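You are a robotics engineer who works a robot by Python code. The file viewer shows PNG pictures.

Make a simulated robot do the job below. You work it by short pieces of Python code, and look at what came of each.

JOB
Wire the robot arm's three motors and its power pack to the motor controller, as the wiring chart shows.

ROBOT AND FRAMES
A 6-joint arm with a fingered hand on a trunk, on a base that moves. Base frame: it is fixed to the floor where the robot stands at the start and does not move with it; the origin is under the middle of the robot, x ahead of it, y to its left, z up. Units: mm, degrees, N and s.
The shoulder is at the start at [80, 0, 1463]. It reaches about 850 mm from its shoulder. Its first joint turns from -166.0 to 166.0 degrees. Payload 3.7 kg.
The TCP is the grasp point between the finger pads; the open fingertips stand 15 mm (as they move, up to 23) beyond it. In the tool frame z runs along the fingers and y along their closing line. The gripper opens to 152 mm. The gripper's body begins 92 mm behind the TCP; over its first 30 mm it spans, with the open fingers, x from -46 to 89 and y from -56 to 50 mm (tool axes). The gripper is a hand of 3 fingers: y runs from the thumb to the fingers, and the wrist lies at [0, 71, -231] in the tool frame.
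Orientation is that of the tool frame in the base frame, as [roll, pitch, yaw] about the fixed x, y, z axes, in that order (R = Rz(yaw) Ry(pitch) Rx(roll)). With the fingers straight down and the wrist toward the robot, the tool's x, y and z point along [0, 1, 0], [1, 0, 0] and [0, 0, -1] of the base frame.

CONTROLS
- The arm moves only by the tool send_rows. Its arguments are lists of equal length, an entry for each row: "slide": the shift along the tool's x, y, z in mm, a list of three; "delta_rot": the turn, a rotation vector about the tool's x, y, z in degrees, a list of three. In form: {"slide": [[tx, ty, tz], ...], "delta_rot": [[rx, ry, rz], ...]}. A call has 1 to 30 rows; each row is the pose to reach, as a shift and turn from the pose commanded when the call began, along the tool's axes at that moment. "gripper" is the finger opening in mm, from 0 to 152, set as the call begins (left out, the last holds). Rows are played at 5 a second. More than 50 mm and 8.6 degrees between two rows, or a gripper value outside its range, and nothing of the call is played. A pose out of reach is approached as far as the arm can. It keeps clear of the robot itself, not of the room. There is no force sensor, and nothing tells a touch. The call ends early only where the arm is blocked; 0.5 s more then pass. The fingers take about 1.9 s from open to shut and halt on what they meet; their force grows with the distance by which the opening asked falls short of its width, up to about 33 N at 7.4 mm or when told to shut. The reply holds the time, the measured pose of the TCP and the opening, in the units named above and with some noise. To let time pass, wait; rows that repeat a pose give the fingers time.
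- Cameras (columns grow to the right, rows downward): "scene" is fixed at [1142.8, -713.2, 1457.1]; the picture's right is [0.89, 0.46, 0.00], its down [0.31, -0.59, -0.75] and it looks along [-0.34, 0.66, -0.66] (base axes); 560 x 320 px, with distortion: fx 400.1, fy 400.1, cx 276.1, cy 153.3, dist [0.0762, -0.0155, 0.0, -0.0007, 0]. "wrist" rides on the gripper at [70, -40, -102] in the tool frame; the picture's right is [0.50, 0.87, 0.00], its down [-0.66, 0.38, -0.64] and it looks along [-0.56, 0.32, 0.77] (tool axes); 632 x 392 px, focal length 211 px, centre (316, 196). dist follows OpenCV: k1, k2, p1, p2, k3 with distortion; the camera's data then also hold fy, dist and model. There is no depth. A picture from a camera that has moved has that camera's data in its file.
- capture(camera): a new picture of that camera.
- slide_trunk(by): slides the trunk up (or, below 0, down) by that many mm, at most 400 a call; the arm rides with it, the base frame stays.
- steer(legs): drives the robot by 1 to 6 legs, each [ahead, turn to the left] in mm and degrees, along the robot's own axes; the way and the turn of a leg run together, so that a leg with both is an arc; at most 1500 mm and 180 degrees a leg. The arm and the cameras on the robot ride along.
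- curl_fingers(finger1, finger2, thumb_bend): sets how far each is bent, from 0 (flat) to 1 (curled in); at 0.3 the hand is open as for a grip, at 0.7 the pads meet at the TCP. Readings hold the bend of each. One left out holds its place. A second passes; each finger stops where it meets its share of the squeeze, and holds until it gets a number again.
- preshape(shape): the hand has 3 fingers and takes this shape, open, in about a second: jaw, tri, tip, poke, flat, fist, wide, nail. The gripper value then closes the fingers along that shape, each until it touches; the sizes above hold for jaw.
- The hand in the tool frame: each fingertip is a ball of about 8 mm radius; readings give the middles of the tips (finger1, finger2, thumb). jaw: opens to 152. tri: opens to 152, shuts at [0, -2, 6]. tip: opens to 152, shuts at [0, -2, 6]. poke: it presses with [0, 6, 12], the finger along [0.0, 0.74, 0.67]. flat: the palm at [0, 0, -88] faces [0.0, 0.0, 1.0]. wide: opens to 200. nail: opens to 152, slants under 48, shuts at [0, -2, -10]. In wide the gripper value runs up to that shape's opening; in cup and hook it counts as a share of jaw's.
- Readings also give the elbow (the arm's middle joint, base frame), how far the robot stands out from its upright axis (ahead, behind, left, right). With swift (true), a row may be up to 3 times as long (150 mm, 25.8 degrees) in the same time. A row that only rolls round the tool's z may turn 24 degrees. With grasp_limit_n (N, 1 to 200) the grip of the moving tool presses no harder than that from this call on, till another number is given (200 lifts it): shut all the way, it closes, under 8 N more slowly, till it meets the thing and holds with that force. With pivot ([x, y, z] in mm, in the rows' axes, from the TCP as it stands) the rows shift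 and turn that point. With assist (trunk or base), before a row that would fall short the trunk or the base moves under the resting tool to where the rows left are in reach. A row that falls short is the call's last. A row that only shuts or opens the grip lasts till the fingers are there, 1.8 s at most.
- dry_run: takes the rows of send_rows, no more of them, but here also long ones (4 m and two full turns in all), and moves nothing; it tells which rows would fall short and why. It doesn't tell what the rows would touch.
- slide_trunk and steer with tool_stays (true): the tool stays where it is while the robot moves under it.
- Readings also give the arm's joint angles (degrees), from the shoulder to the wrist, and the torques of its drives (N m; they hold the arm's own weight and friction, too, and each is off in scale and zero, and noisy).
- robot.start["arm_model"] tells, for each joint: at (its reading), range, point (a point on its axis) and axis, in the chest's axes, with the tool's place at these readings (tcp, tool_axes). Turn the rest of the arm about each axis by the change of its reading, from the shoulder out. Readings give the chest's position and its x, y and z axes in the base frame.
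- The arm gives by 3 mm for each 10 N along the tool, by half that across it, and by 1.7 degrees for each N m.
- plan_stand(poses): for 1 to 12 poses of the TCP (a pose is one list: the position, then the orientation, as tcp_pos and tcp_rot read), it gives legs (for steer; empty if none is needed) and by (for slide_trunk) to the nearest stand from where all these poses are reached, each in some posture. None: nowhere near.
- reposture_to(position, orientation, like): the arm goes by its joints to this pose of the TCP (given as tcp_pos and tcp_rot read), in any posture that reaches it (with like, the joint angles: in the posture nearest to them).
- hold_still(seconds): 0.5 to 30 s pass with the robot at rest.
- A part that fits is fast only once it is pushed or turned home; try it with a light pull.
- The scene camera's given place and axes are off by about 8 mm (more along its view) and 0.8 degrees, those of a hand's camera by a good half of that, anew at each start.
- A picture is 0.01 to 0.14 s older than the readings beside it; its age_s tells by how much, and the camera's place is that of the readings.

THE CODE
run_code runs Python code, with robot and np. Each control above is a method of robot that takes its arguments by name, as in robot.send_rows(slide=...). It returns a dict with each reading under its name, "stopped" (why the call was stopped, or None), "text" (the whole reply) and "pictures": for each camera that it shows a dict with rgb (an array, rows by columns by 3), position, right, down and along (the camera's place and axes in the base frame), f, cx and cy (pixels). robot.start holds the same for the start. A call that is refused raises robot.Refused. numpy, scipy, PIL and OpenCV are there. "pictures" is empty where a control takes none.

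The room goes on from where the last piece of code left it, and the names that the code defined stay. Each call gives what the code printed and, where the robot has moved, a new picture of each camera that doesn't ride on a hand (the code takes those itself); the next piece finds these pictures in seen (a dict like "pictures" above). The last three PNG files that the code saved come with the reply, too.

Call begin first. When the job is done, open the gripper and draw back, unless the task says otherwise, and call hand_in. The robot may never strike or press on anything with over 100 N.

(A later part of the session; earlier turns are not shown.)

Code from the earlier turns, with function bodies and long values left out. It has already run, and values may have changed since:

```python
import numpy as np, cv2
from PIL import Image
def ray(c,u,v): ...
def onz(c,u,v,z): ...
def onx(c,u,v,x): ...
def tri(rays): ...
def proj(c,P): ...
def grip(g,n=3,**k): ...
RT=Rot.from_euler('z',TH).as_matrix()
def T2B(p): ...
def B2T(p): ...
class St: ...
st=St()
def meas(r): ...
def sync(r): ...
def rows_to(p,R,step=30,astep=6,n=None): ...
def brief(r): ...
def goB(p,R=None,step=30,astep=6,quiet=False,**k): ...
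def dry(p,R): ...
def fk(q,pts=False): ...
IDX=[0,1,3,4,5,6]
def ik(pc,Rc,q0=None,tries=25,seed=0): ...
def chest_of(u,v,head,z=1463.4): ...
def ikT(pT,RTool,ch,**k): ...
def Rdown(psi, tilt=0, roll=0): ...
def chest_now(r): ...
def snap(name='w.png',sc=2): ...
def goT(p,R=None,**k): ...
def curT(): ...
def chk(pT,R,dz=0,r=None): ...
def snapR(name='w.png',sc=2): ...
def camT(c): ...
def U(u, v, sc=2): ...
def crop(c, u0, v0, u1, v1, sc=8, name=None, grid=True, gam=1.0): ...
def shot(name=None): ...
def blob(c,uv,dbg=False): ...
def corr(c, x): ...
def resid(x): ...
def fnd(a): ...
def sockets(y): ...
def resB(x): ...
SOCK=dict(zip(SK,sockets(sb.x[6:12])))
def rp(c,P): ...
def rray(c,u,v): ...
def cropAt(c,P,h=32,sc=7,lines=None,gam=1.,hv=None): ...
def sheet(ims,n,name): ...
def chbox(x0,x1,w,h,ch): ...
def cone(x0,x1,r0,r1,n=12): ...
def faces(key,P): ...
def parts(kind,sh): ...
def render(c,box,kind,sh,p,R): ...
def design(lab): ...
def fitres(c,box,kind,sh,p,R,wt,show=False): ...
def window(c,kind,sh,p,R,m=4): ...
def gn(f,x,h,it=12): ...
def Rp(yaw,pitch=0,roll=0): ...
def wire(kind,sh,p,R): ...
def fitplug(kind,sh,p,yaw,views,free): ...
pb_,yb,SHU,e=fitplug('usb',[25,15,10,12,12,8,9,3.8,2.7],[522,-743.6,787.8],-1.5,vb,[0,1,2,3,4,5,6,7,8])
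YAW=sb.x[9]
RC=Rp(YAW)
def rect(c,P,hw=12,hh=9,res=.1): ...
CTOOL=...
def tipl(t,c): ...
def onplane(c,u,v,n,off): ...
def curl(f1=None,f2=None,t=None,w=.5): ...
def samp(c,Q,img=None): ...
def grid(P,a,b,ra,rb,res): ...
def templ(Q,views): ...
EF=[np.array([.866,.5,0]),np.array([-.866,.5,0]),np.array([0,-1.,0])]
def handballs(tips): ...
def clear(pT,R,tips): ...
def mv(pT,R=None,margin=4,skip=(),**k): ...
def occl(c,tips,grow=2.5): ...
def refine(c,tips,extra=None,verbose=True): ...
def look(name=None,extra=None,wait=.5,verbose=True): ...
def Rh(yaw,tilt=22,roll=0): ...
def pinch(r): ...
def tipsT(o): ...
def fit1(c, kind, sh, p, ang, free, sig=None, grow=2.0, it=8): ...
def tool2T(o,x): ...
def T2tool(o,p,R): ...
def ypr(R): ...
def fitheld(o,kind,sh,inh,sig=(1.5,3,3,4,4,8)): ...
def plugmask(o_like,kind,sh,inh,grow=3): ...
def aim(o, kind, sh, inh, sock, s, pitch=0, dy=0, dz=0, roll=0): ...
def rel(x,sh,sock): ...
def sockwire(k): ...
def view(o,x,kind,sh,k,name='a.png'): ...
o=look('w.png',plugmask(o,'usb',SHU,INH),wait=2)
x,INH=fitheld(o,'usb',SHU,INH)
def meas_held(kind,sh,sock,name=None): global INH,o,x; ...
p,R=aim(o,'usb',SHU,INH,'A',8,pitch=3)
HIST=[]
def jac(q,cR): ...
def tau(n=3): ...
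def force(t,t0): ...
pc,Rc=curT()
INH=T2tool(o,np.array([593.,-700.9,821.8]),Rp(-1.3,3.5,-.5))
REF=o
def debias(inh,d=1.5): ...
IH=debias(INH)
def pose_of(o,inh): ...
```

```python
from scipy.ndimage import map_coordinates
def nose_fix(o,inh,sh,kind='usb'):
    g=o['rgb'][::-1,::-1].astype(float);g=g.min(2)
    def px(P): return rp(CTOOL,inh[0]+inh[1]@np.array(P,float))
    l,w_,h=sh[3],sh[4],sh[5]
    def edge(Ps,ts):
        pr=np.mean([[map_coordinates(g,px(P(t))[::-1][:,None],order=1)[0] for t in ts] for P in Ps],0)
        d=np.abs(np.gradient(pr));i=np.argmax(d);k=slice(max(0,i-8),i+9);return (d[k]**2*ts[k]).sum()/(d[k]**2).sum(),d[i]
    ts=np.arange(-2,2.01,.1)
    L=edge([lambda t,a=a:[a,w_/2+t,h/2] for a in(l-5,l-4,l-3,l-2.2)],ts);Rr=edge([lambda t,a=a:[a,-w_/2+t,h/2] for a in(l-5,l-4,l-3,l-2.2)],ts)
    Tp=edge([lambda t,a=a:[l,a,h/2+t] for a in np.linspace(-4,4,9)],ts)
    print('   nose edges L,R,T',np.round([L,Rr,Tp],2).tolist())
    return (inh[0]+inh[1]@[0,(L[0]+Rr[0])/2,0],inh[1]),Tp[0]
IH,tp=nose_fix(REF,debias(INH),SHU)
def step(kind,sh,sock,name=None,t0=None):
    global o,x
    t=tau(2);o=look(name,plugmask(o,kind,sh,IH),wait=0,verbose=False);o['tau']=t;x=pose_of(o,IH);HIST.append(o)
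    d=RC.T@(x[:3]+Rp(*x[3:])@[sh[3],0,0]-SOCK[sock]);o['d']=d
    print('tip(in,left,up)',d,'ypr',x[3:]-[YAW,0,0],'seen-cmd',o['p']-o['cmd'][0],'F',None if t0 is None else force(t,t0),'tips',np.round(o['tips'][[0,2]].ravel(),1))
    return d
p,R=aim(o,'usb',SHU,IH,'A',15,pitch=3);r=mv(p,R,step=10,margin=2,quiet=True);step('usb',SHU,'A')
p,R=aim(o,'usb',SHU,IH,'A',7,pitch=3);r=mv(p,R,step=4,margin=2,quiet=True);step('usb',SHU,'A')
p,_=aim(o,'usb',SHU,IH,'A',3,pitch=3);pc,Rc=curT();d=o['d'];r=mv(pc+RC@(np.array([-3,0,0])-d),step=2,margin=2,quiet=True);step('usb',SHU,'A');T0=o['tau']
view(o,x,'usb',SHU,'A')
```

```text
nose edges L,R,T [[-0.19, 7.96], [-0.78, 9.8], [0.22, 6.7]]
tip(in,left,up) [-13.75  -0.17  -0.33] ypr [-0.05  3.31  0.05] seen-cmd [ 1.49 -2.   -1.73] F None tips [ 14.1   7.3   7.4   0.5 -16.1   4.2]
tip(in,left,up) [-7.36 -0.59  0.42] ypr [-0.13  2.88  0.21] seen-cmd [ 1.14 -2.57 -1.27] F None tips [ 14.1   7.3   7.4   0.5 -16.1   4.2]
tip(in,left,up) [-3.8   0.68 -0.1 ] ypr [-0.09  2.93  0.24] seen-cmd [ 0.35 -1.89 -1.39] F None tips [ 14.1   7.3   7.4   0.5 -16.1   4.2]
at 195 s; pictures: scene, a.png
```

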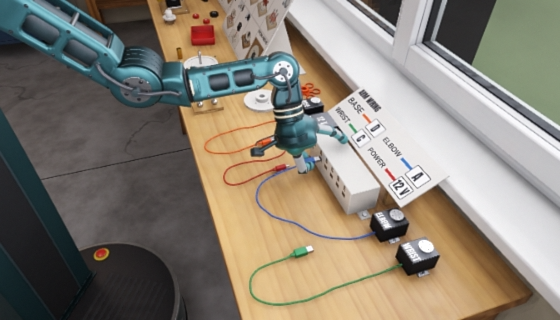

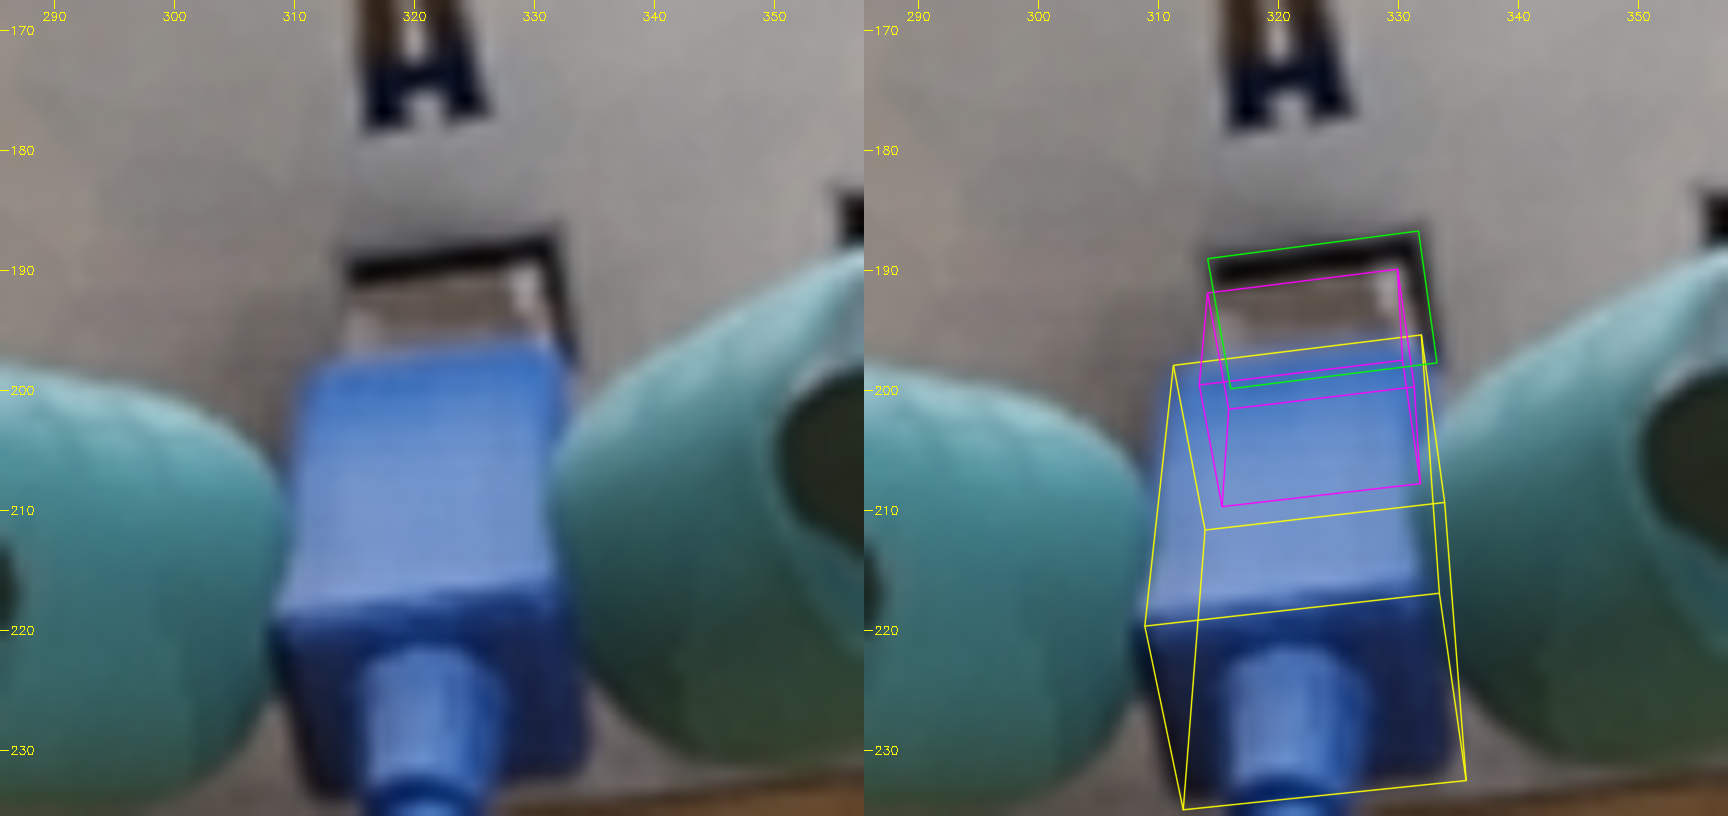

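```python
def nudge(d,n=1):
    pc,Rc=curT();return mv(pc+RC@np.array(d,float),margin=.5,quiet=True,step=max(.3,np.linalg.norm(d)/n+1e-6))
def strip(os_,k,name='a.png',h=30):
    sheet([cropAt(q,q['p']+q['R']@IH[0]+[-3,0,3],h,7,sockwire(k)[:0],hv=30) for q in os_],min(4,len(os_)),name)
L=[]
nudge([1,-.6,0]);d=step('usb',SHU,'A',t0=T0);L.append(o)
nudge([1.5,-.7*d[1],-.7*d[2]]);d=step('usb',SHU,'A',t0=T0);L.append(o)
nudge([2,-.5*d[1],-.5*d[2]]);d=step('usb',SHU,'A',t0=T0);L.append(o)
nudge([2,0,0]);d=step('usb',SHU,'A',t0=T0);L.append(o)
strip(L,'A')
```

```text
tip(in,left,up) [-2.46  0.33 -0.5 ] ypr [-0.09  2.88  0.26] seen-cmd [ 0.7  -1.65 -1.77] F [ 0.1  -0.09 -0.1 ] tips [ 14.1   7.3   7.4   0.5 -16.1   4.2]
tip(in,left,up) [-0.96 -0.03  0.1 ] ypr [-0.13  2.91  0.25] seen-cmd [ 0.69 -1.76 -1.53] F [-0.03  0.06  0.32] tips [ 14.1   7.3   7.4   0.5 -16.1   4.2]
tip(in,left,up) [ 0.79 -0.59  0.09] ypr [-0.14  2.89  0.26] seen-cmd [ 0.43 -2.33 -1.49] F [-0.76  0.11  0.06] tips [ 14.1   7.3   7.4   0.5 -16.1   4.2]
tip(in,left,up) [ 2.41 -0.27  0.36] ypr [-0.12  2.84  0.28] seen-cmd [ 0.07 -2.01 -1.19] F [-1.86 -0.02 -0.32] tips [ 14.1   7.3   7.4   0.5 -16.1   4.2]
at 201 s; pictures: scene, a.png
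```

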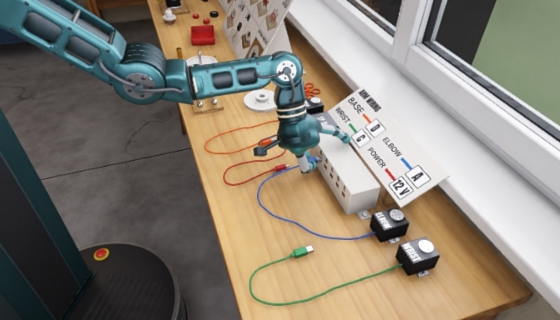

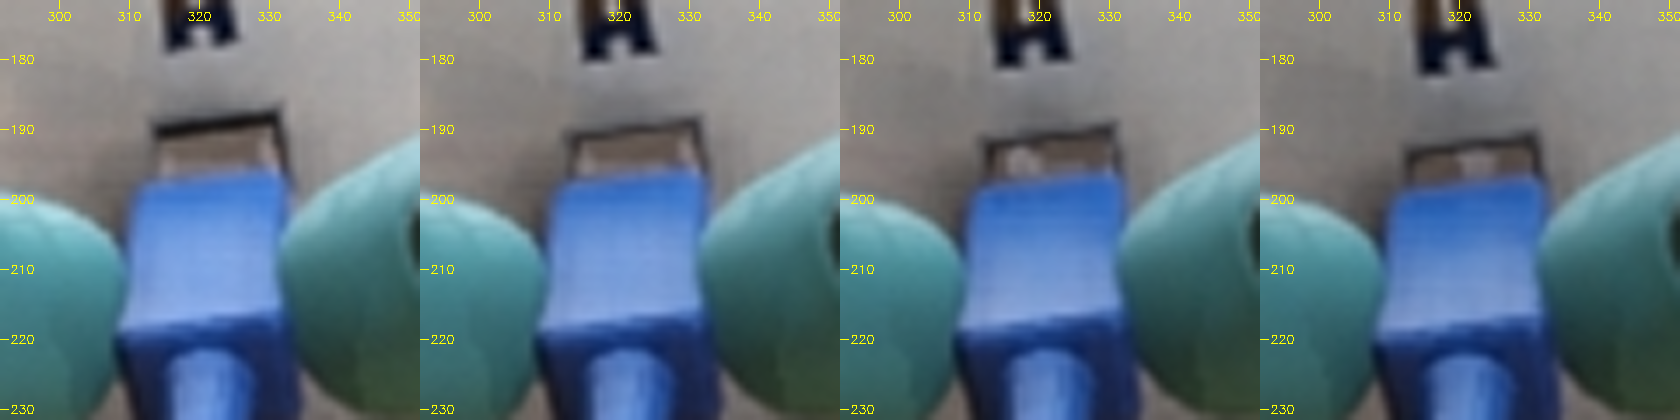

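```python
L=[]
for i in range(4):
    nudge([2,0,0.05]);d=step('usb',SHU,'A',t0=T0);L.append(o)
    if np.linalg.norm(force(o['tau'],T0))>9:break
strip(L,'A')
```

```text
tip(in,left,up) [4.51 0.04 0.9 ] ypr [-0.11  2.85  0.3 ] seen-cmd [ 0.17 -1.72 -0.71] F [-0.37  0.   -0.24] tips [ 14.1   7.3   7.4   0.2 -16.1   2.2]
tip(in,left,up) [5.52 0.33 0.82] ypr [-0.12  2.8   0.28] seen-cmd [-0.8  -1.4  -0.82] F [-1.39 -0.13 -0.39] tips [ 14.1   7.3   7.4   0.2 -16.1   2.2]
tip(in,left,up) [7.79 0.6  0.61] ypr [-0.12  2.7   0.29] seen-cmd [-0.51 -1.13 -1.04] F [-0.73 -0.15 -0.55] tips [ 14.1   7.3   7.4   0.2 -16.1   2.2]
tip(in,left,up) [10.21  0.67  0.81] ypr [-0.12  2.87  0.27] seen-cmd [-0.12 -1.07 -0.96] F [-0.31 -0.21 -0.44] tips [ 14.1   7.3   7.4   0.2 -16.1   2.2]
at 207 s; pictures: scene, a.png
```

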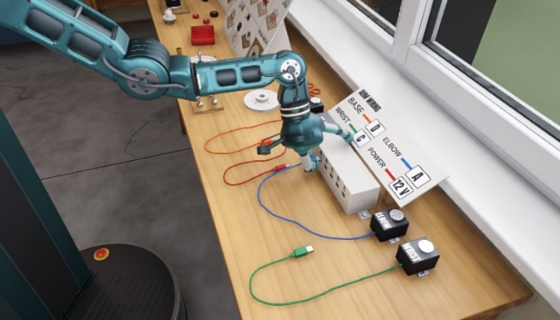

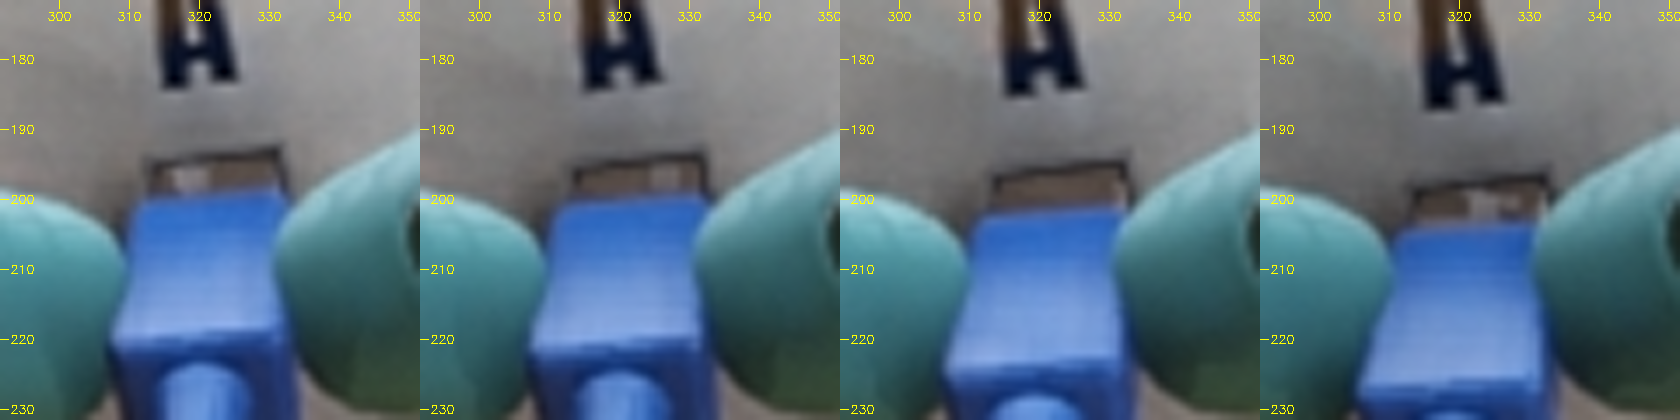

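```python
ims=[]
for q in HIST[-8:]:
    a=rect(q,SOCK['A'],11,9,.05);ims.append((255*np.clip(a/170,0,1)).astype(np.uint8))
    g=a[...,0];pr=g[:,160:280].mean(1);zs=np.arange(9,-9,-.05)
    print(np.round(q['d'],1),'vert',np.round(pr[40:170:6]).astype(int))
print(np.round(zs[40:170:6],1))
for im in ims: cv2.rectangle(im,(90,90),(350,270),(0,255,0),1)
sheet(ims,4,'a.png')
print(st.last['text'])
Image.fromarray(o['rgb'][::-1,::-1]).resize((1264,784),Image.LANCZOS).save('w.png')
```

```text
[-2.5  0.3 -0.5] vert [130 128 125 121 116 111 104  93  76  55  36  26  27  39  60  82  99 107 109 107 106 105]
[-1.  -0.   0.1] vert [116 115 114 111 108 103  96  85  73  65  67  78  90  97  99  99  98  97  96  98 101 105]
[ 0.8 -0.6  0.1] vert [108 108 107 105 100  94  87  76  64  56  58  68  80  88  93  96  98 100 102 105 106 104]
[ 2.4 -0.3  0.4] vert [104 105 105 104 100  95  85  71  59  54  61  76  91 101 104 104 101  99  97  94  90  86]
[4.5 0.  0.9] vert [113 114 114 112 107 100  89  76  66  63  71  84  94  99 101 100  99  97  94  90  86  82]
[5.5 0.3 0.8] vert [106 106 106 105 101  95  85  73  61  56  60  72  82  88  91  92  92  91  89  86  82  79]
[7.8 0.6 0.6] vert [105 105 104 101  96  90  81  69  57  52  58  68  78  83  86  87  88  86  84  82  79  76]
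[10.2  0.7  0.8] vert [92 91 91 89 85 80 75 66 55 47 49 60 71 80 87 92 96 95 93 91 89 86]
[7.  6.7 6.4 6.1 5.8 5.5 5.2 4.9 4.6 4.3 4.  3.7 3.4 3.1 2.8 2.5 2.2 1.9 1.6 1.3 1.  0.7]
time_s: 206.9
tcp_pos: [919.2, -46.9, 832.4]
tcp_rot: [159.1, 16.4, -166.8]
finger_gap: 12.4
shape: fingers
bend: [0.66, 0.28, 0.64]
fingertips: [[14.1, 7.3, 7.4], [-75.5, 43.1, 5.2], [0.2, -16.1, 2.2]]
joint angles: [-22.0, 41.7, 0.0, 51.6, -23.9, -86.0, -64.6]
joint torques: [0.03, 14.92, 0.46, 4.58, -0.23, 0.36, -0.01]
elbow: [644.6, -234.5, 1083.5]
trunk travel left (down, up): [-673.0, 167.0]
robot x, y, heading: [361.0, -397.2, 13.6]
stands out: [710.0, 268.0, 304.0, 304.0]
chest position: [358.9, -400.0, 1313.6]
chest axes: [[0.9717, 0.2362, 0.0], [-0.2362, 0.9717, 0.0], [0.0, 0.0, 1.0]]
at 207 s; pictures: a.png, w.png
```

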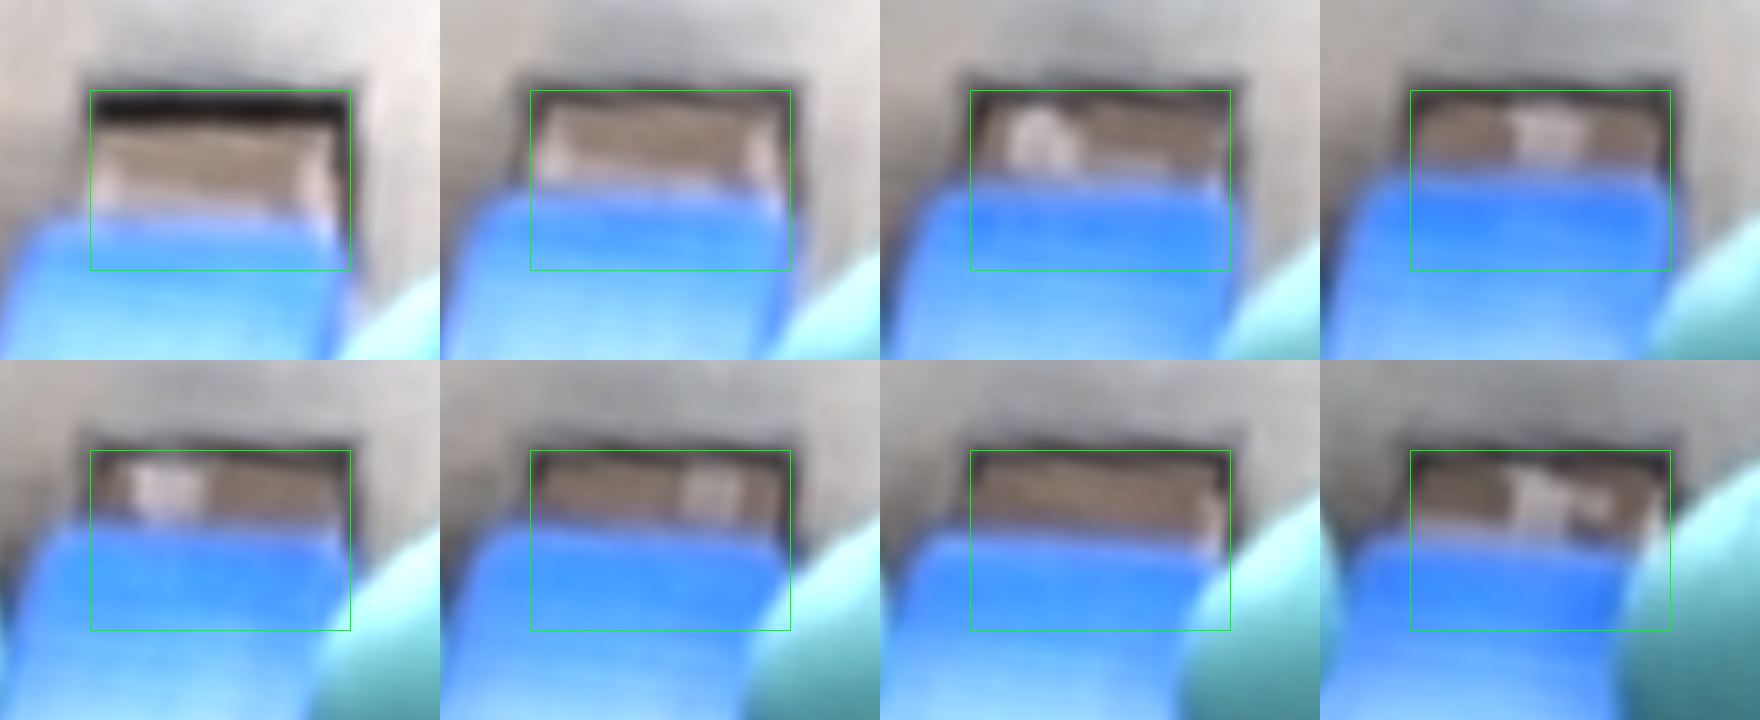

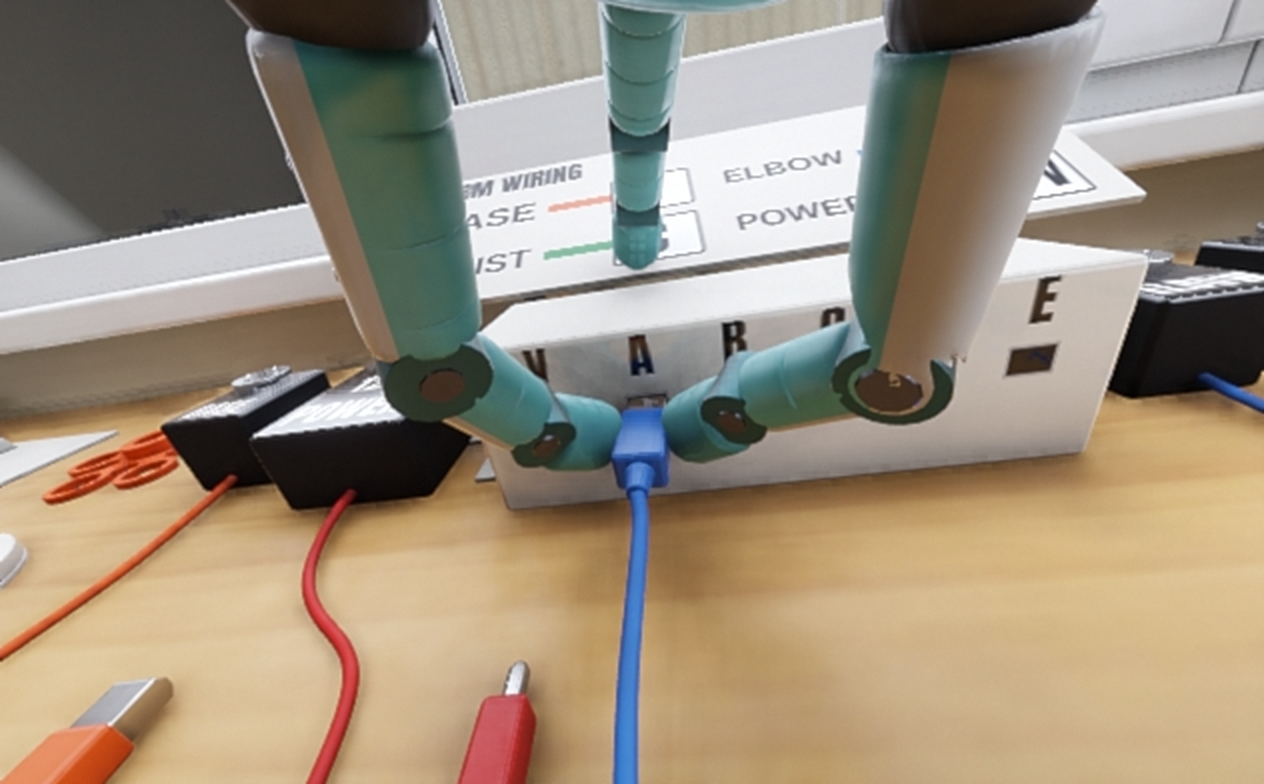

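```python
nudge([-4,0,0],3);d=step('usb',SHU,'A',t0=T0);o1=o
nudge([-56,0,0],7)
INH=(IH[0]+IH[1]@[-8,0,0],IH[1])
meas_held('usb',SHU,'A');meas_held('usb',SHU,'A');view(o,x,'usb',SHU,'A');strip([o1],'A','b.png')
```

```text
tip(in,left,up) [ 6.91 -0.27  0.23] ypr [-0.16  2.88  0.29] seen-cmd [ 0.56 -2.01 -1.54] F [ 0.12 -0.14 -0.35] tips [ 14.1   7.3   7.4   0.2 -16.1   2.2]
   refine [ 0.67 -0.15  0.86  0.02  0.07  0.08] [18867, 17801] 0.054
   seen TCP [ 537.5  -700.53  831.3 ] -cmd [-0.34 -2.17 -2.34] rot [ 0.12  0.   -0.1 ] tau [ 0.18 12.98  0.2   4.3  -0.24  0.26 -0.01]
   plug [ 541.04 -699.17  820.99   -3.92    4.7     1.75] 6.81 pinch in plug [-8.85 -1.04  3.23]
   tip vs socket (in, left, up) [-58.75  -0.78  -0.4 ] ypr [-2.69  4.7   1.75]
   refine [ 0.69 -0.15  0.83  0.03  0.07  0.08] [18838, 17798] 0.054
   seen TCP [ 537.61 -700.52  831.31] -cmd [-0.23 -2.16 -2.32] rot [ 0.12  0.   -0.1 ] tau [ 0.04 12.33  0.42  4.64 -0.27  0.28 -0.05]
   plug [ 541.45 -699.15  820.87   -3.92    4.92    1.8 ] 6.88 pinch in plug [-9.13 -1.07  3.43]
   tip vs socket (in, left, up) [-58.34  -0.74  -0.48] ypr [-2.69  4.92  1.8 ]
at 212 s; pictures: scene, a.png, b.png
```

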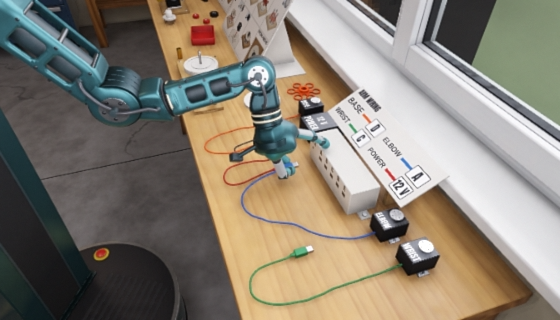

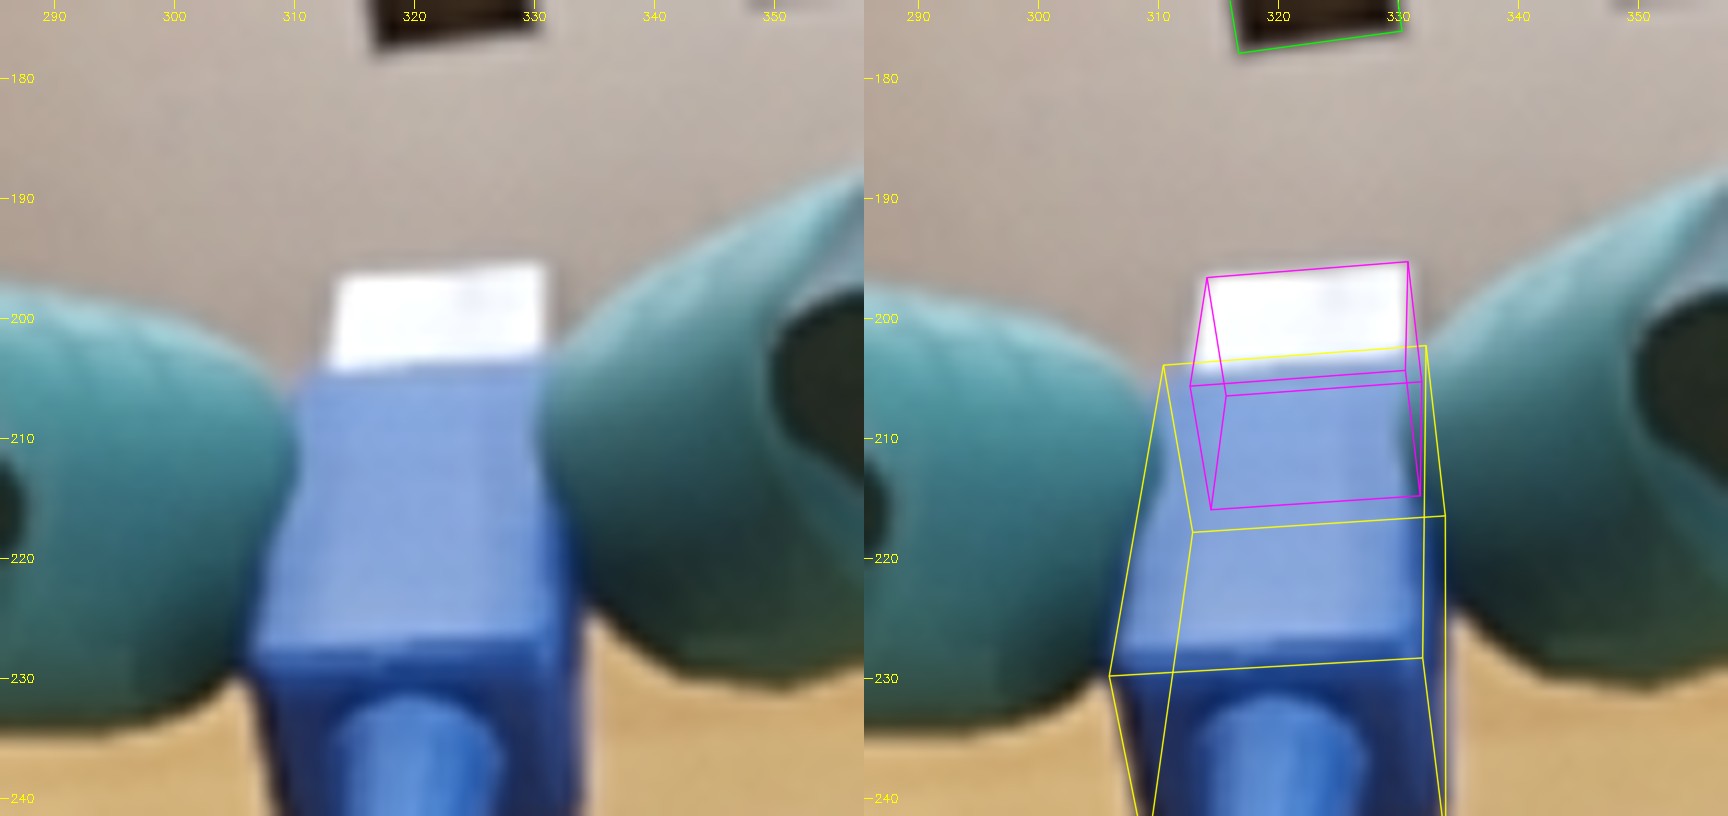

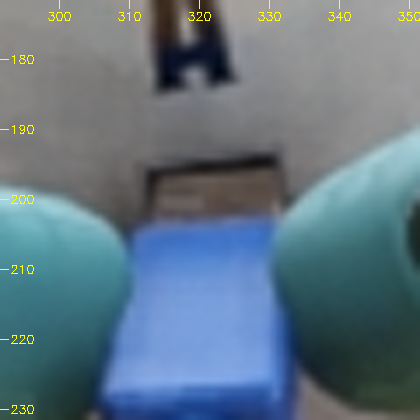

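```python
def place_cmd(o,inh,pp,yaw,pitch=0):
    R=Rp(yaw,pitch,0)@inh[1].T;p=np.array(pp)-R@inh[0];pc,Rc=o['cmd']
    return p-(o['p']-pc),Rc@o['R'].T@R
IH=debias(INH)
p,R=place_cmd(o,IH,[512,-712,822],YAW,1);mv(p,R,step=10)
p,R=place_cmd(o,IH,[512,-712,793],YAW,1);mv(p,R,step=8,skip=('table',))
o=look(None,plugmask(o,'usb',SHU,IH));print(pose_of(o,IH),tipsT(o)[[0,2]].ravel());T0=tau(2)
p,R=place_cmd(o,IH,[512,-712,788.6],YAW,1);mv(p,R,step=2,skip=('table',));print(force(tau(2),T0))
curl(.63,None,.63);p,R=curT();mv(p+[-4,0,12],step=4,skip=('table',));mv(p+[-8,0,18],Rh(YAW,34),step=4,skip=('table',));curl(.63,.29,.63)
o=look('w.png');x,e=fit1(o,'usb',SHU,[512,-712,787.9],[YAW,0,0],[0,1,3]);print(x,e);view(o,x,'usb',SHU,'A')
```

```text
t 213.3 T [ 508.24 -712.1   833.3 ] gap 12.4 J [-19.2, 26.6, 0.0, 80.4, -26.0, -98.9, -77.0] stop None
t 214.9 T [ 507.07 -713.48  803.8 ] gap 12.4 J [-19.2, 25.8, 0.0, 75.3, -25.7, -93.7, -74.5] stop None
   refine [ 0.09  1.    0.74  0.01 -0.05 -0.08] [19436, 17371] 0.067
   seen TCP [ 507.42 -713.29  805.06] -cmd [-0.52 -2.1  -1.79] rot [-0.09 -0.26  0.01] tau [ 0.2  11.2   0.3   4.74 -0.26  0.24 -0.04]
[ 511.76 -711.97  793.54   -1.11    1.26   -0.21] [ 501.15 -699.15  796.85  501.42 -726.82  798.33]
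t 217.2 T [ 506.82 -712.48  799.5 ] gap 12.4 J [-19.2, 26.4, 0.0, 73.5, -25.7, -92.9, -74.1] stop None
[ 0.14 -0.02  0.38]
{'finger1': 0.63, 'thumb_bend': 0.63} [[17.9, 11.2, 6.3], [-75.5, 43.1, 5.2], [-0.1, -23.5, 3.1]] [0.63, 0.28, 0.59]
t 221.4 T [ 503.54 -713.24  812.2 ] gap 21.7 J [-19.2, 25.6, 0.0, 77.4, -25.8, -95.8, -75.6] stop None
t 222.5 T [ 497.83 -712.59  817.7 ] gap 21.7 J [-22.4, 14.9, 0.0, 90.7, -31.6, -88.7, -62.9] stop None
{'finger1': 0.63, 'finger2': 0.29, 'thumb_bend': 0.63} [[17.9, 10.6, 6.2], [-75.5, 43.1, 5.2], [-0.1, -22.4, 6.5]] [0.63, 0.28, 0.63]
   refine [-0.65  0.71  0.95  0.03 -0.03  0.08] [25919, 23382] 0.056
   seen TCP [ 499.94 -713.17  819.28] -cmd [-0.28 -1.91 -0.65] rot [ 0.05 -0.07 -0.03] tau [ 0.12  8.92  0.53  4.81 -0.4   0.4  -0.02]
[ 510.47 -705.3   787.9     7.54    0.      0.  ] 7.2687008066561605
at 224 s; pictures: scene, w.png, a.png
```

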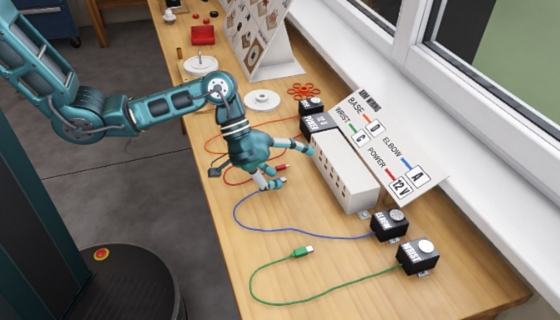

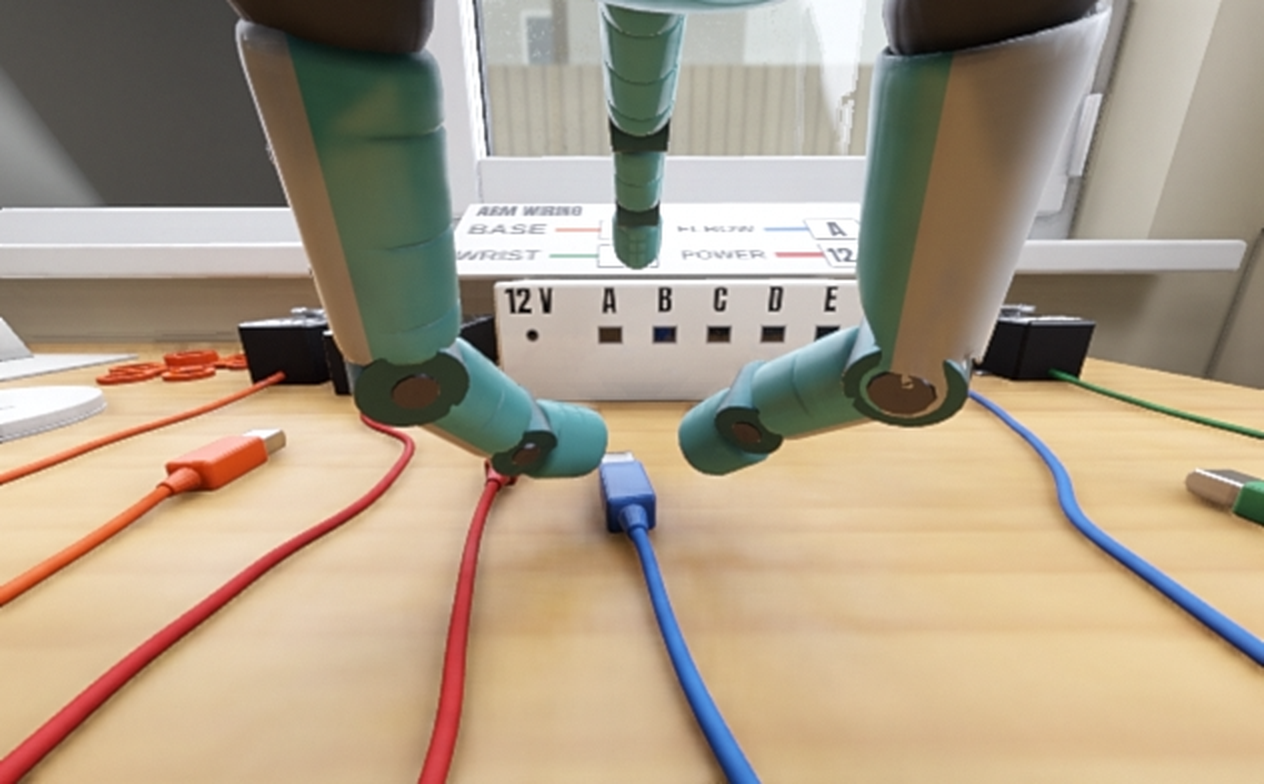

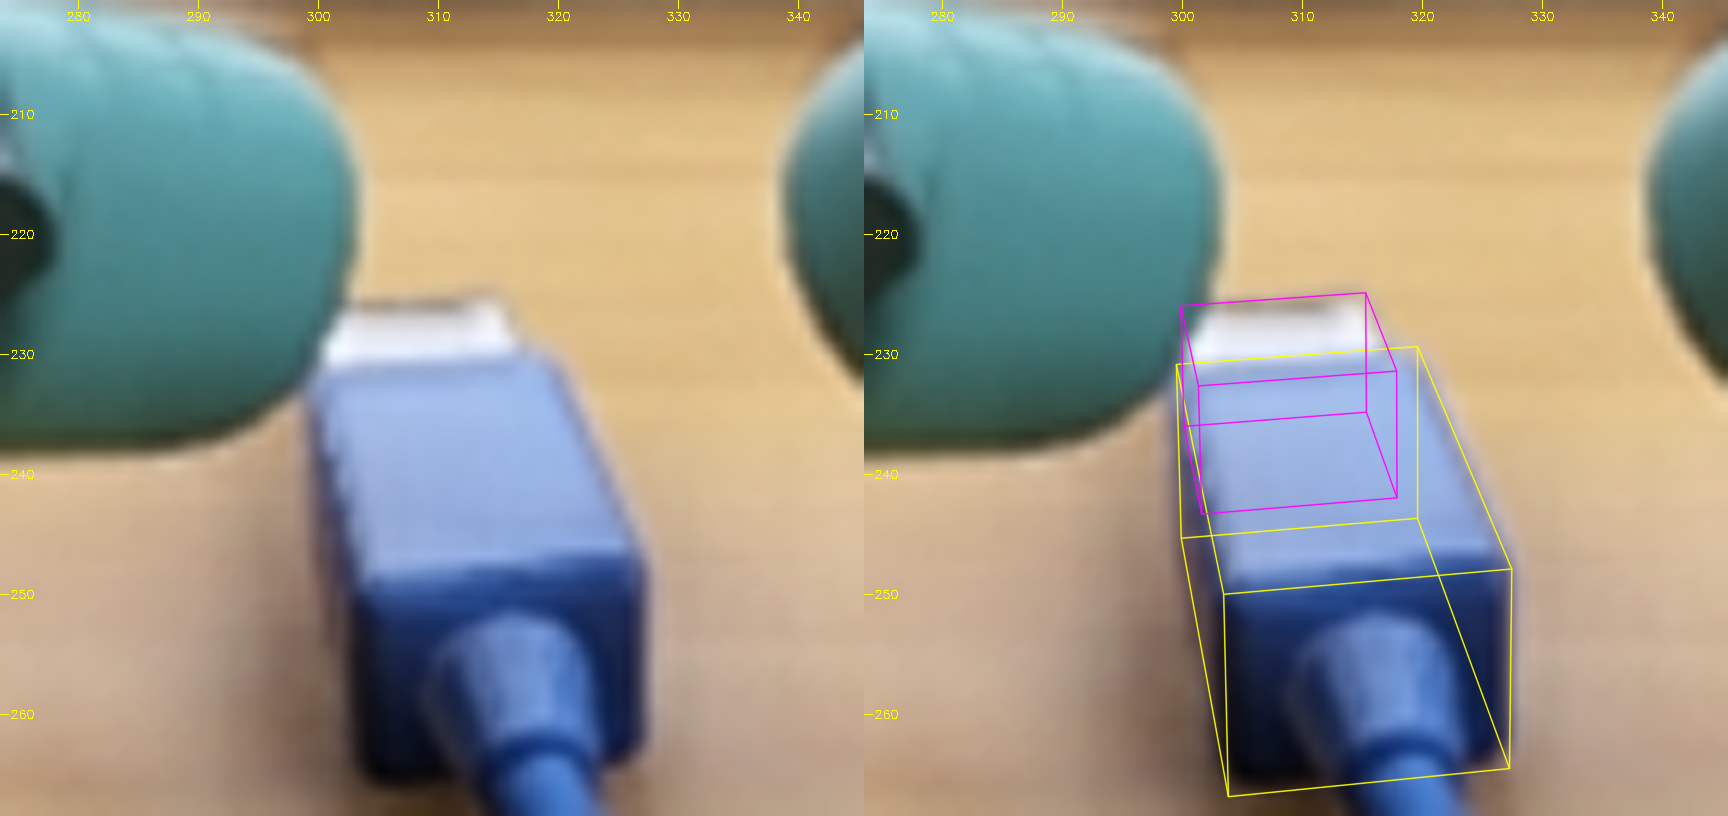

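```python
def pregrasp(kind,sh,x,xg=-18,tilt=32,b0=.635,rc=17,low=2.0):
    global o
    pp=x[:3].copy();yaw=x[3]
    for dz in (16,7):
        Rg=Rh(yaw,tilt);G=pp+Rp(yaw)@[xg,0,0];G[2]=790.5
        off=o['p']-o['cmd'][0]
        mv(G+[0,0,dz]-Rg@pinch(rc)-off,Rg,skip=('table',),quiet=True,step=8)
        if dz==16: curl(b0,None,b0+.005)
        o=look(verbose=False)
        x,e=fit1(o,kind,sh,pp,[yaw,0,0],[0,1,3]);pp=x[:3].copy();yaw=x[3];print('  plug',x,round(e,1))
    Rg=Rh(yaw,tilt);G=pp+Rp(yaw)@[xg,0,0];G[2]=790.5;off=o['p']-o['cmd'][0]
    t0=tau(2)
    mv(G+[0,0,low]-Rg@pinch(rc)-off,Rg,skip=('table',),quiet=True,step=3);t=tau(2);o=look(verbose=False,wait=0)
    print('  F',force(t,t0),'tips',(tipsT(o)[[0,2]]-pp)@Rp(yaw))
    return x
def tipinfo(r):
    t=np.array(r['fingertips']);return 'f1 r,z',np.round([t[0]@EF[0],t[0][2]],1),'th',np.round([t[2]@EF[2],t[2][2]],1),'D',round(np.linalg.norm(t[0]-t[2]),1)
xg=pregrasp('usb',SHU,x,-18,32);og=o
INH=T2tool(o,xg[:3],Rp(xg[3]))
curl(.652,None,.652);p,R=curT();mv(p+[0,0,-1.2],skip=('table',),quiet=True)
L=[]
r=curl(.665,None,.66);print(tipinfo(r));L.append(look(verbose=False))
p,R=curT();mv(p+[0,0,5],skip=('table',),quiet=True,step=2)
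for a,b in((.672,.665),(.68,.67)):
    r=curl(a,None,b);print(tipinfo(r));L.append(look(verbose=False))
    t=np.array(r['fingertips'])
    if abs(t[0][2]-t[2][2])>5:break
sheet([crop(q,280,170,365,250,6) for q in L],3,'a.png')
```

```text
{'finger1': 0.635, 'thumb_bend': 0.64} [[17.9, 10.6, 6.2], [-75.5, 43.1, 5.2], [0.0, -20.2, 6.0]] [0.63, 0.28, 0.63]
  plug [ 510.26 -705.36  787.9     7.34    0.      0.  ] 8.0
  plug [ 510.49 -705.14  787.9     8.73    0.      0.  ] 8.6
  F [-0.04 -0.11 -0.02] tips [[-19.26  18.42   3.76]
 [-19.43 -17.2    4.  ]]
{'finger1': 0.652, 'thumb_bend': 0.652} [[15.5, 9.4, 5.8], [-75.5, 43.1, 5.2], [0.1, -18.0, 5.9]] [0.65, 0.28, 0.64]
{'finger1': 0.665, 'thumb_bend': 0.66} [[11.7, 7.2, 2.4], [-75.5, 43.1, 5.2], [0.3, -18.3, 3.1]] [0.68, 0.28, 0.62]
('f1 r,z', array([13.7,  2.4]), 'th', array([18.3,  3.1]), 'D', np.float64(27.9))
{'finger1': 0.672, 'thumb_bend': 0.665} [[12.2, 6.7, 3.1], [-75.5, 43.1, 5.2], [0.4, -18.4, 10.1]] [0.69, 0.28, 0.68]
('f1 r,z', array([13.9,  3.1]), 'th', array([18.4, 10.1]), 'D', np.float64(28.6))
at 238 s; pictures: scene, a.png
```

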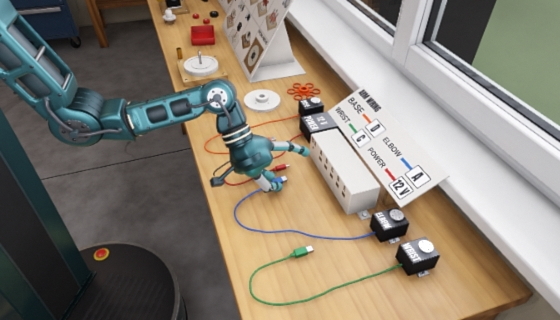

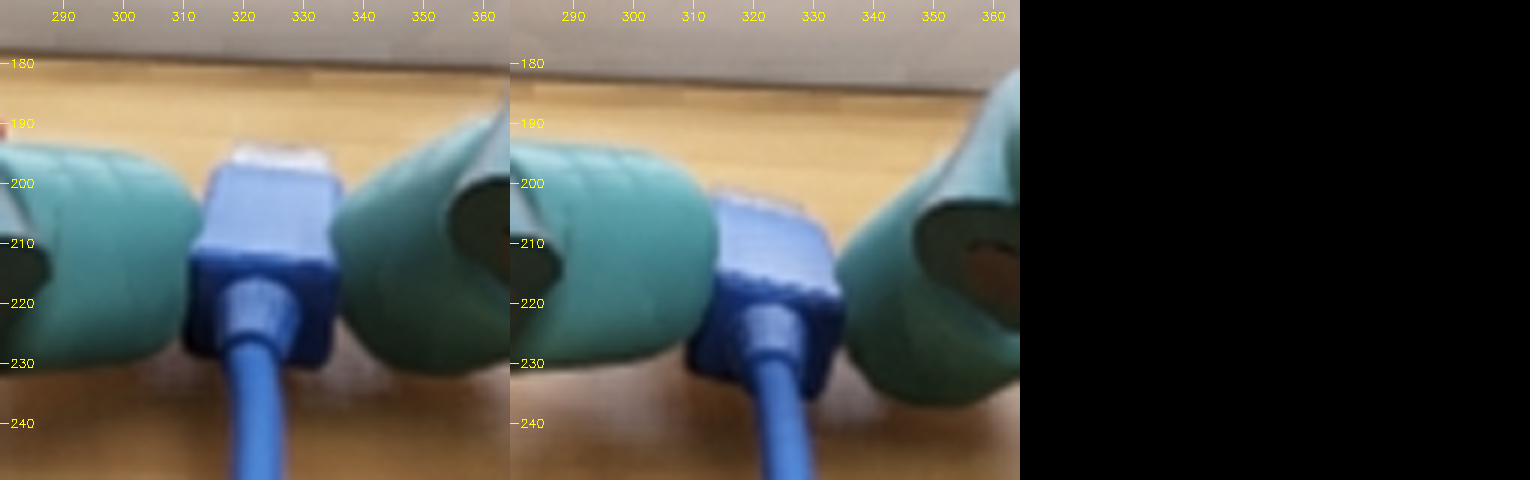

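```python
p,R=curT();mv(p+[0,0,-2.5],skip=('table',),quiet=True,step=2)
curl(.64,None,.64);p,R=curT();mv(p+[0,0,12],skip=('table',),quiet=True,step=4)
o=look(verbose=False);x,e=fit1(o,'usb',SHU,xg[:3],[xg[3],0,0],[0,1,3]);x,e=fit1(o,'usb',SHU,x[:3],[x[3],0,0],[0,1,3]);print(x,e)
xg=pregrasp('usb',SHU,x,-18,32);og=o
INH=T2tool(o,xg[:3]+[0,0,3],Rp(xg[3]))
curl(.652,None,.652);p,R=curT();mv(p+[0,0,-1.2],skip=('table',),quiet=True)
r=curl(.665,None,.66);print(tipinfo(r))
p,R=curT();mv(p+[0,0,12],skip=('table',),quiet=True,step=4);mv(p+[15,0,38],quiet=True,step=8)
meas_held('usb',SHU,'A');meas_held('usb',SHU,'A');print(tipinfo(st.last))
sheet([crop(og,280,170,365,250,6),cropAt(o,x[:3]+[-10,0,0],42,6,wire('usb',SHU,x[:3],Rp(*x[3:])),hv=40)],2,'a.png')
```

```text
{'finger1': 0.64, 'thumb_bend': 0.64} [[19.0, 11.6, 3.3], [-75.5, 43.1, 5.2], [0.1, -28.7, 9.8]] [0.64, 0.28, 0.63]
[ 510.94 -702.54  787.9    10.46    0.      0.  ] 7.970428976357457
{'finger1': 0.635, 'thumb_bend': 0.64} [[19.5, 11.1, 6.1], [-75.5, 43.1, 5.2], [0.3, -20.2, 6.0]] [0.63, 0.28, 0.64]
  plug [ 510.88 -702.34  787.9    10.78    0.      0.  ] 8.7
  plug [ 511.   -701.91  787.9    11.67    0.      0.  ] 8.3
  F [-0.01 -0.13  0.09] tips [[-20.    18.89   3.21]
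 [-19.33 -17.82   3.82]]
{'finger1': 0.652, 'thumb_bend': 0.652} [[16.5, 9.0, 5.7], [-75.5, 43.1, 5.2], [0.0, -18.3, 5.5]] [0.65, 0.28, 0.65]
{'finger1': 0.665, 'thumb_bend': 0.66} [[11.6, 5.9, 5.1], [-75.5, 43.1, 5.2], [0.3, -18.9, 3.4]] [0.68, 0.28, 0.62]
('f1 r,z', array([13. ,  5.1]), 'th', array([18.9,  3.4]), 'D', np.float64(27.3))
   refine [0.66 0.29 1.22 0.02 0.03 0.01] [15186, 18139] 0.06
   seen TCP [ 512.95 -703.95  838.91] -cmd [ 1.44 -1.31 -1.69] rot [-0.03  0.05 -0.07] tau [ 0.03  9.61  0.57  4.61 -0.3   0.48  0.01]
   plug [ 525.28 -705.94  829.41    1.99    2.65    5.53] 6.48 pinch in plug [-16.54  -0.8    2.3 ]
   tip vs socket (in, left, up) [-74.34  -6.73   7.62] ypr [3.22 2.65 5.53]
   refine [0.65 0.23 1.18 0.02 0.03 0.01] [14926, 18124] 0.057
   seen TCP [ 512.83 -703.93  838.74] -cmd [ 1.32 -1.28 -1.86] rot [-0.03  0.06 -0.08] tau [ 0.07  9.84  0.57  4.73 -0.32  0.48 -0.03]
   plug [ 524.87 -706.06  829.38    1.89    2.54    5.89] 5.95 pinch in plug [-16.26  -0.7    2.12]
   tip vs socket (in, left, up) [-74.74  -6.87   7.56] ypr [3.11 2.54 5.89]
('f1 r,z', array([13. ,  5.1]), 'th', array([18.9,  3.4]), 'D', np.float64(27.3))
at 255 s; pictures: scene, a.png
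```

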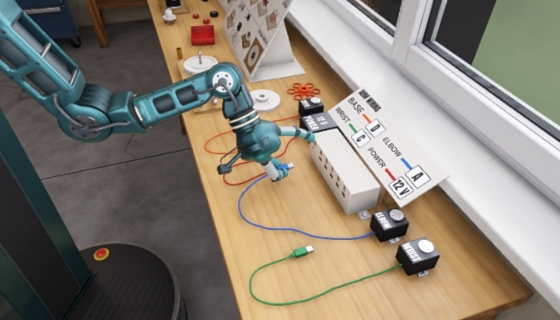

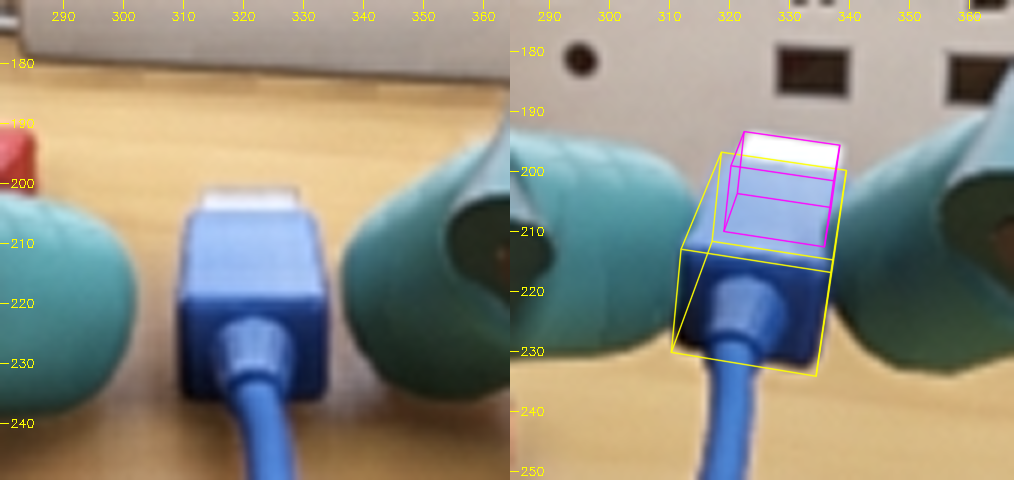

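```python
def line_up(kind,sh,sock,pitch=1.):
    global IH,REF
    p,R=aim(o,kind,sh,INH,sock,58,pitch=pitch,dz=2);mv(p,R,step=10,astep=4,quiet=True)
    meas_held(kind,sh,sock);meas_held(kind,sh,sock);REF=o
    IH=debias(INH)
    if kind=='usb': IH,tp=nose_fix(REF,IH,sh)
    sheet([cropAt(o,x[:3]+[-6,0,0],36,8,wire(kind,sh,*tool2T(o,IH)),hv=30)],1,'b.png')
def approach(kind,sh,sock,pitch=1.,dz=0.,margin=2):
    global T0
    p,R=aim(o,kind,sh,IH,sock,14,pitch=pitch,dz=dz);print({k:round(v,1) for k,v in clear(p,R,st.last['fingertips']).items() if v<15});mv(p,R,step=10,margin=margin,quiet=True);d=step(kind,sh,sock)
    nudge(np.array([-5,0,dz])-d,3);d=step(kind,sh,sock)
    nudge(np.array([-2.5,0,dz])-d,2);d=step(kind,sh,sock);T0=o['tau']
    return d
line_up('usb',SHU,'A');d=approach('usb',SHU,'A',dz=.2)
L=[o]
nudge([1.3,-.7*d[1],-.7*(d[2]-.2)]);d=step('usb',SHU,'A',t0=T0);L.append(o)
nudge([2,-.5*d[1],-.5*(d[2]-.2)]);d=step('usb',SHU,'A',t0=T0);L.append(o)
nudge([2,0,0]);d=step('usb',SHU,'A',t0=T0);L.append(o)
strip(L,'A')
```

```text
refine [-0.94 -0.57  1.26 -0.16  0.18 -0.18] [15450, 17009] 0.098
   seen TCP [ 530.84 -696.24  834.33] -cmd [ 2.04 -2.37 -1.02] rot [-0.44 -0.44  0.37] tau [ 0.53  9.95  0.43  4.7  -0.44  0.43 -0.03]
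   plug [ 542.5  -699.98  825.19   -0.66    1.74   -0.81] 6.39 pinch in plug [-16.18  -0.69   2.08]
   tip vs socket (in, left, up) [-57.22  -0.92   3.21] ypr [ 0.57  1.74 -0.81]
   refine [-1.08 -0.58  1.3  -0.17  0.22 -0.22] [15406, 16991] 0.1
   seen TCP [ 530.75 -696.26  834.22] -cmd [ 1.95 -2.38 -1.13] rot [-0.44 -0.44  0.42] tau [ 0.13 10.42  0.51  4.61 -0.47  0.4  -0.01]
   plug [ 542.58 -699.84  825.1    -0.16    1.99   -0.73] 6.6 pinch in plug [-16.34  -0.71   2.13]
   tip vs socket (in, left, up) [-57.15  -0.68   3.18] ypr [ 1.07  1.99 -0.73]
   nose edges L,R,T [[-0.54, 6.36], [-0.97, 5.71], [0.19, 6.4]]
{'ctl': np.float64(10.9)}
tip(in,left,up) [-15.48   0.22   0.26] ypr [-0.3   0.48  0.36] seen-cmd [ 0.59 -2.07 -0.82] F None tips [ 11.6   5.9   5.1   0.3 -18.9   3.4]
tip(in,left,up) [-5.16 -0.49  0.5 ] ypr [-0.3   0.49  0.37] seen-cmd [ 0.41 -2.55 -0.53] F None tips [ 11.6   5.9   5.1   0.3 -18.9   3.4]
tip(in,left,up) [-1.95 -0.02 -0.69] ypr [-0.3   0.47  0.38] seen-cmd [ 0.96 -2.58 -1.4 ] F None tips [ 11.6   5.9   5.1   0.3 -18.9   3.4]
tip(in,left,up) [-0.65  0.64  0.18] ypr [-0.31  0.46  0.38] seen-cmd [ 0.98 -1.93 -1.15] F [-0.09  0.16  0.21] tips [ 11.6   5.9   5.1   0.3 -18.9   3.4]
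tip(in,left,up) [0.98 0.11 0.16] ypr [-0.32  0.44  0.37] seen-cmd [ 0.61 -2.13 -1.18] F [-0.67  0.03 -0.7 ] tips [ 11.6   5.9   5.1   0.3 -18.9   3.4]
tip(in,left,up) [2.47 0.43 0.48] ypr [-0.36  0.45  0.37] seen-cmd [ 0.11 -1.78 -0.85] F [-2.05 -0.16 -0.63] tips [ 11.6   5.9   5.1   0.3 -18.9   3.4]
at 267 s; pictures: scene, b.png, a.png
```

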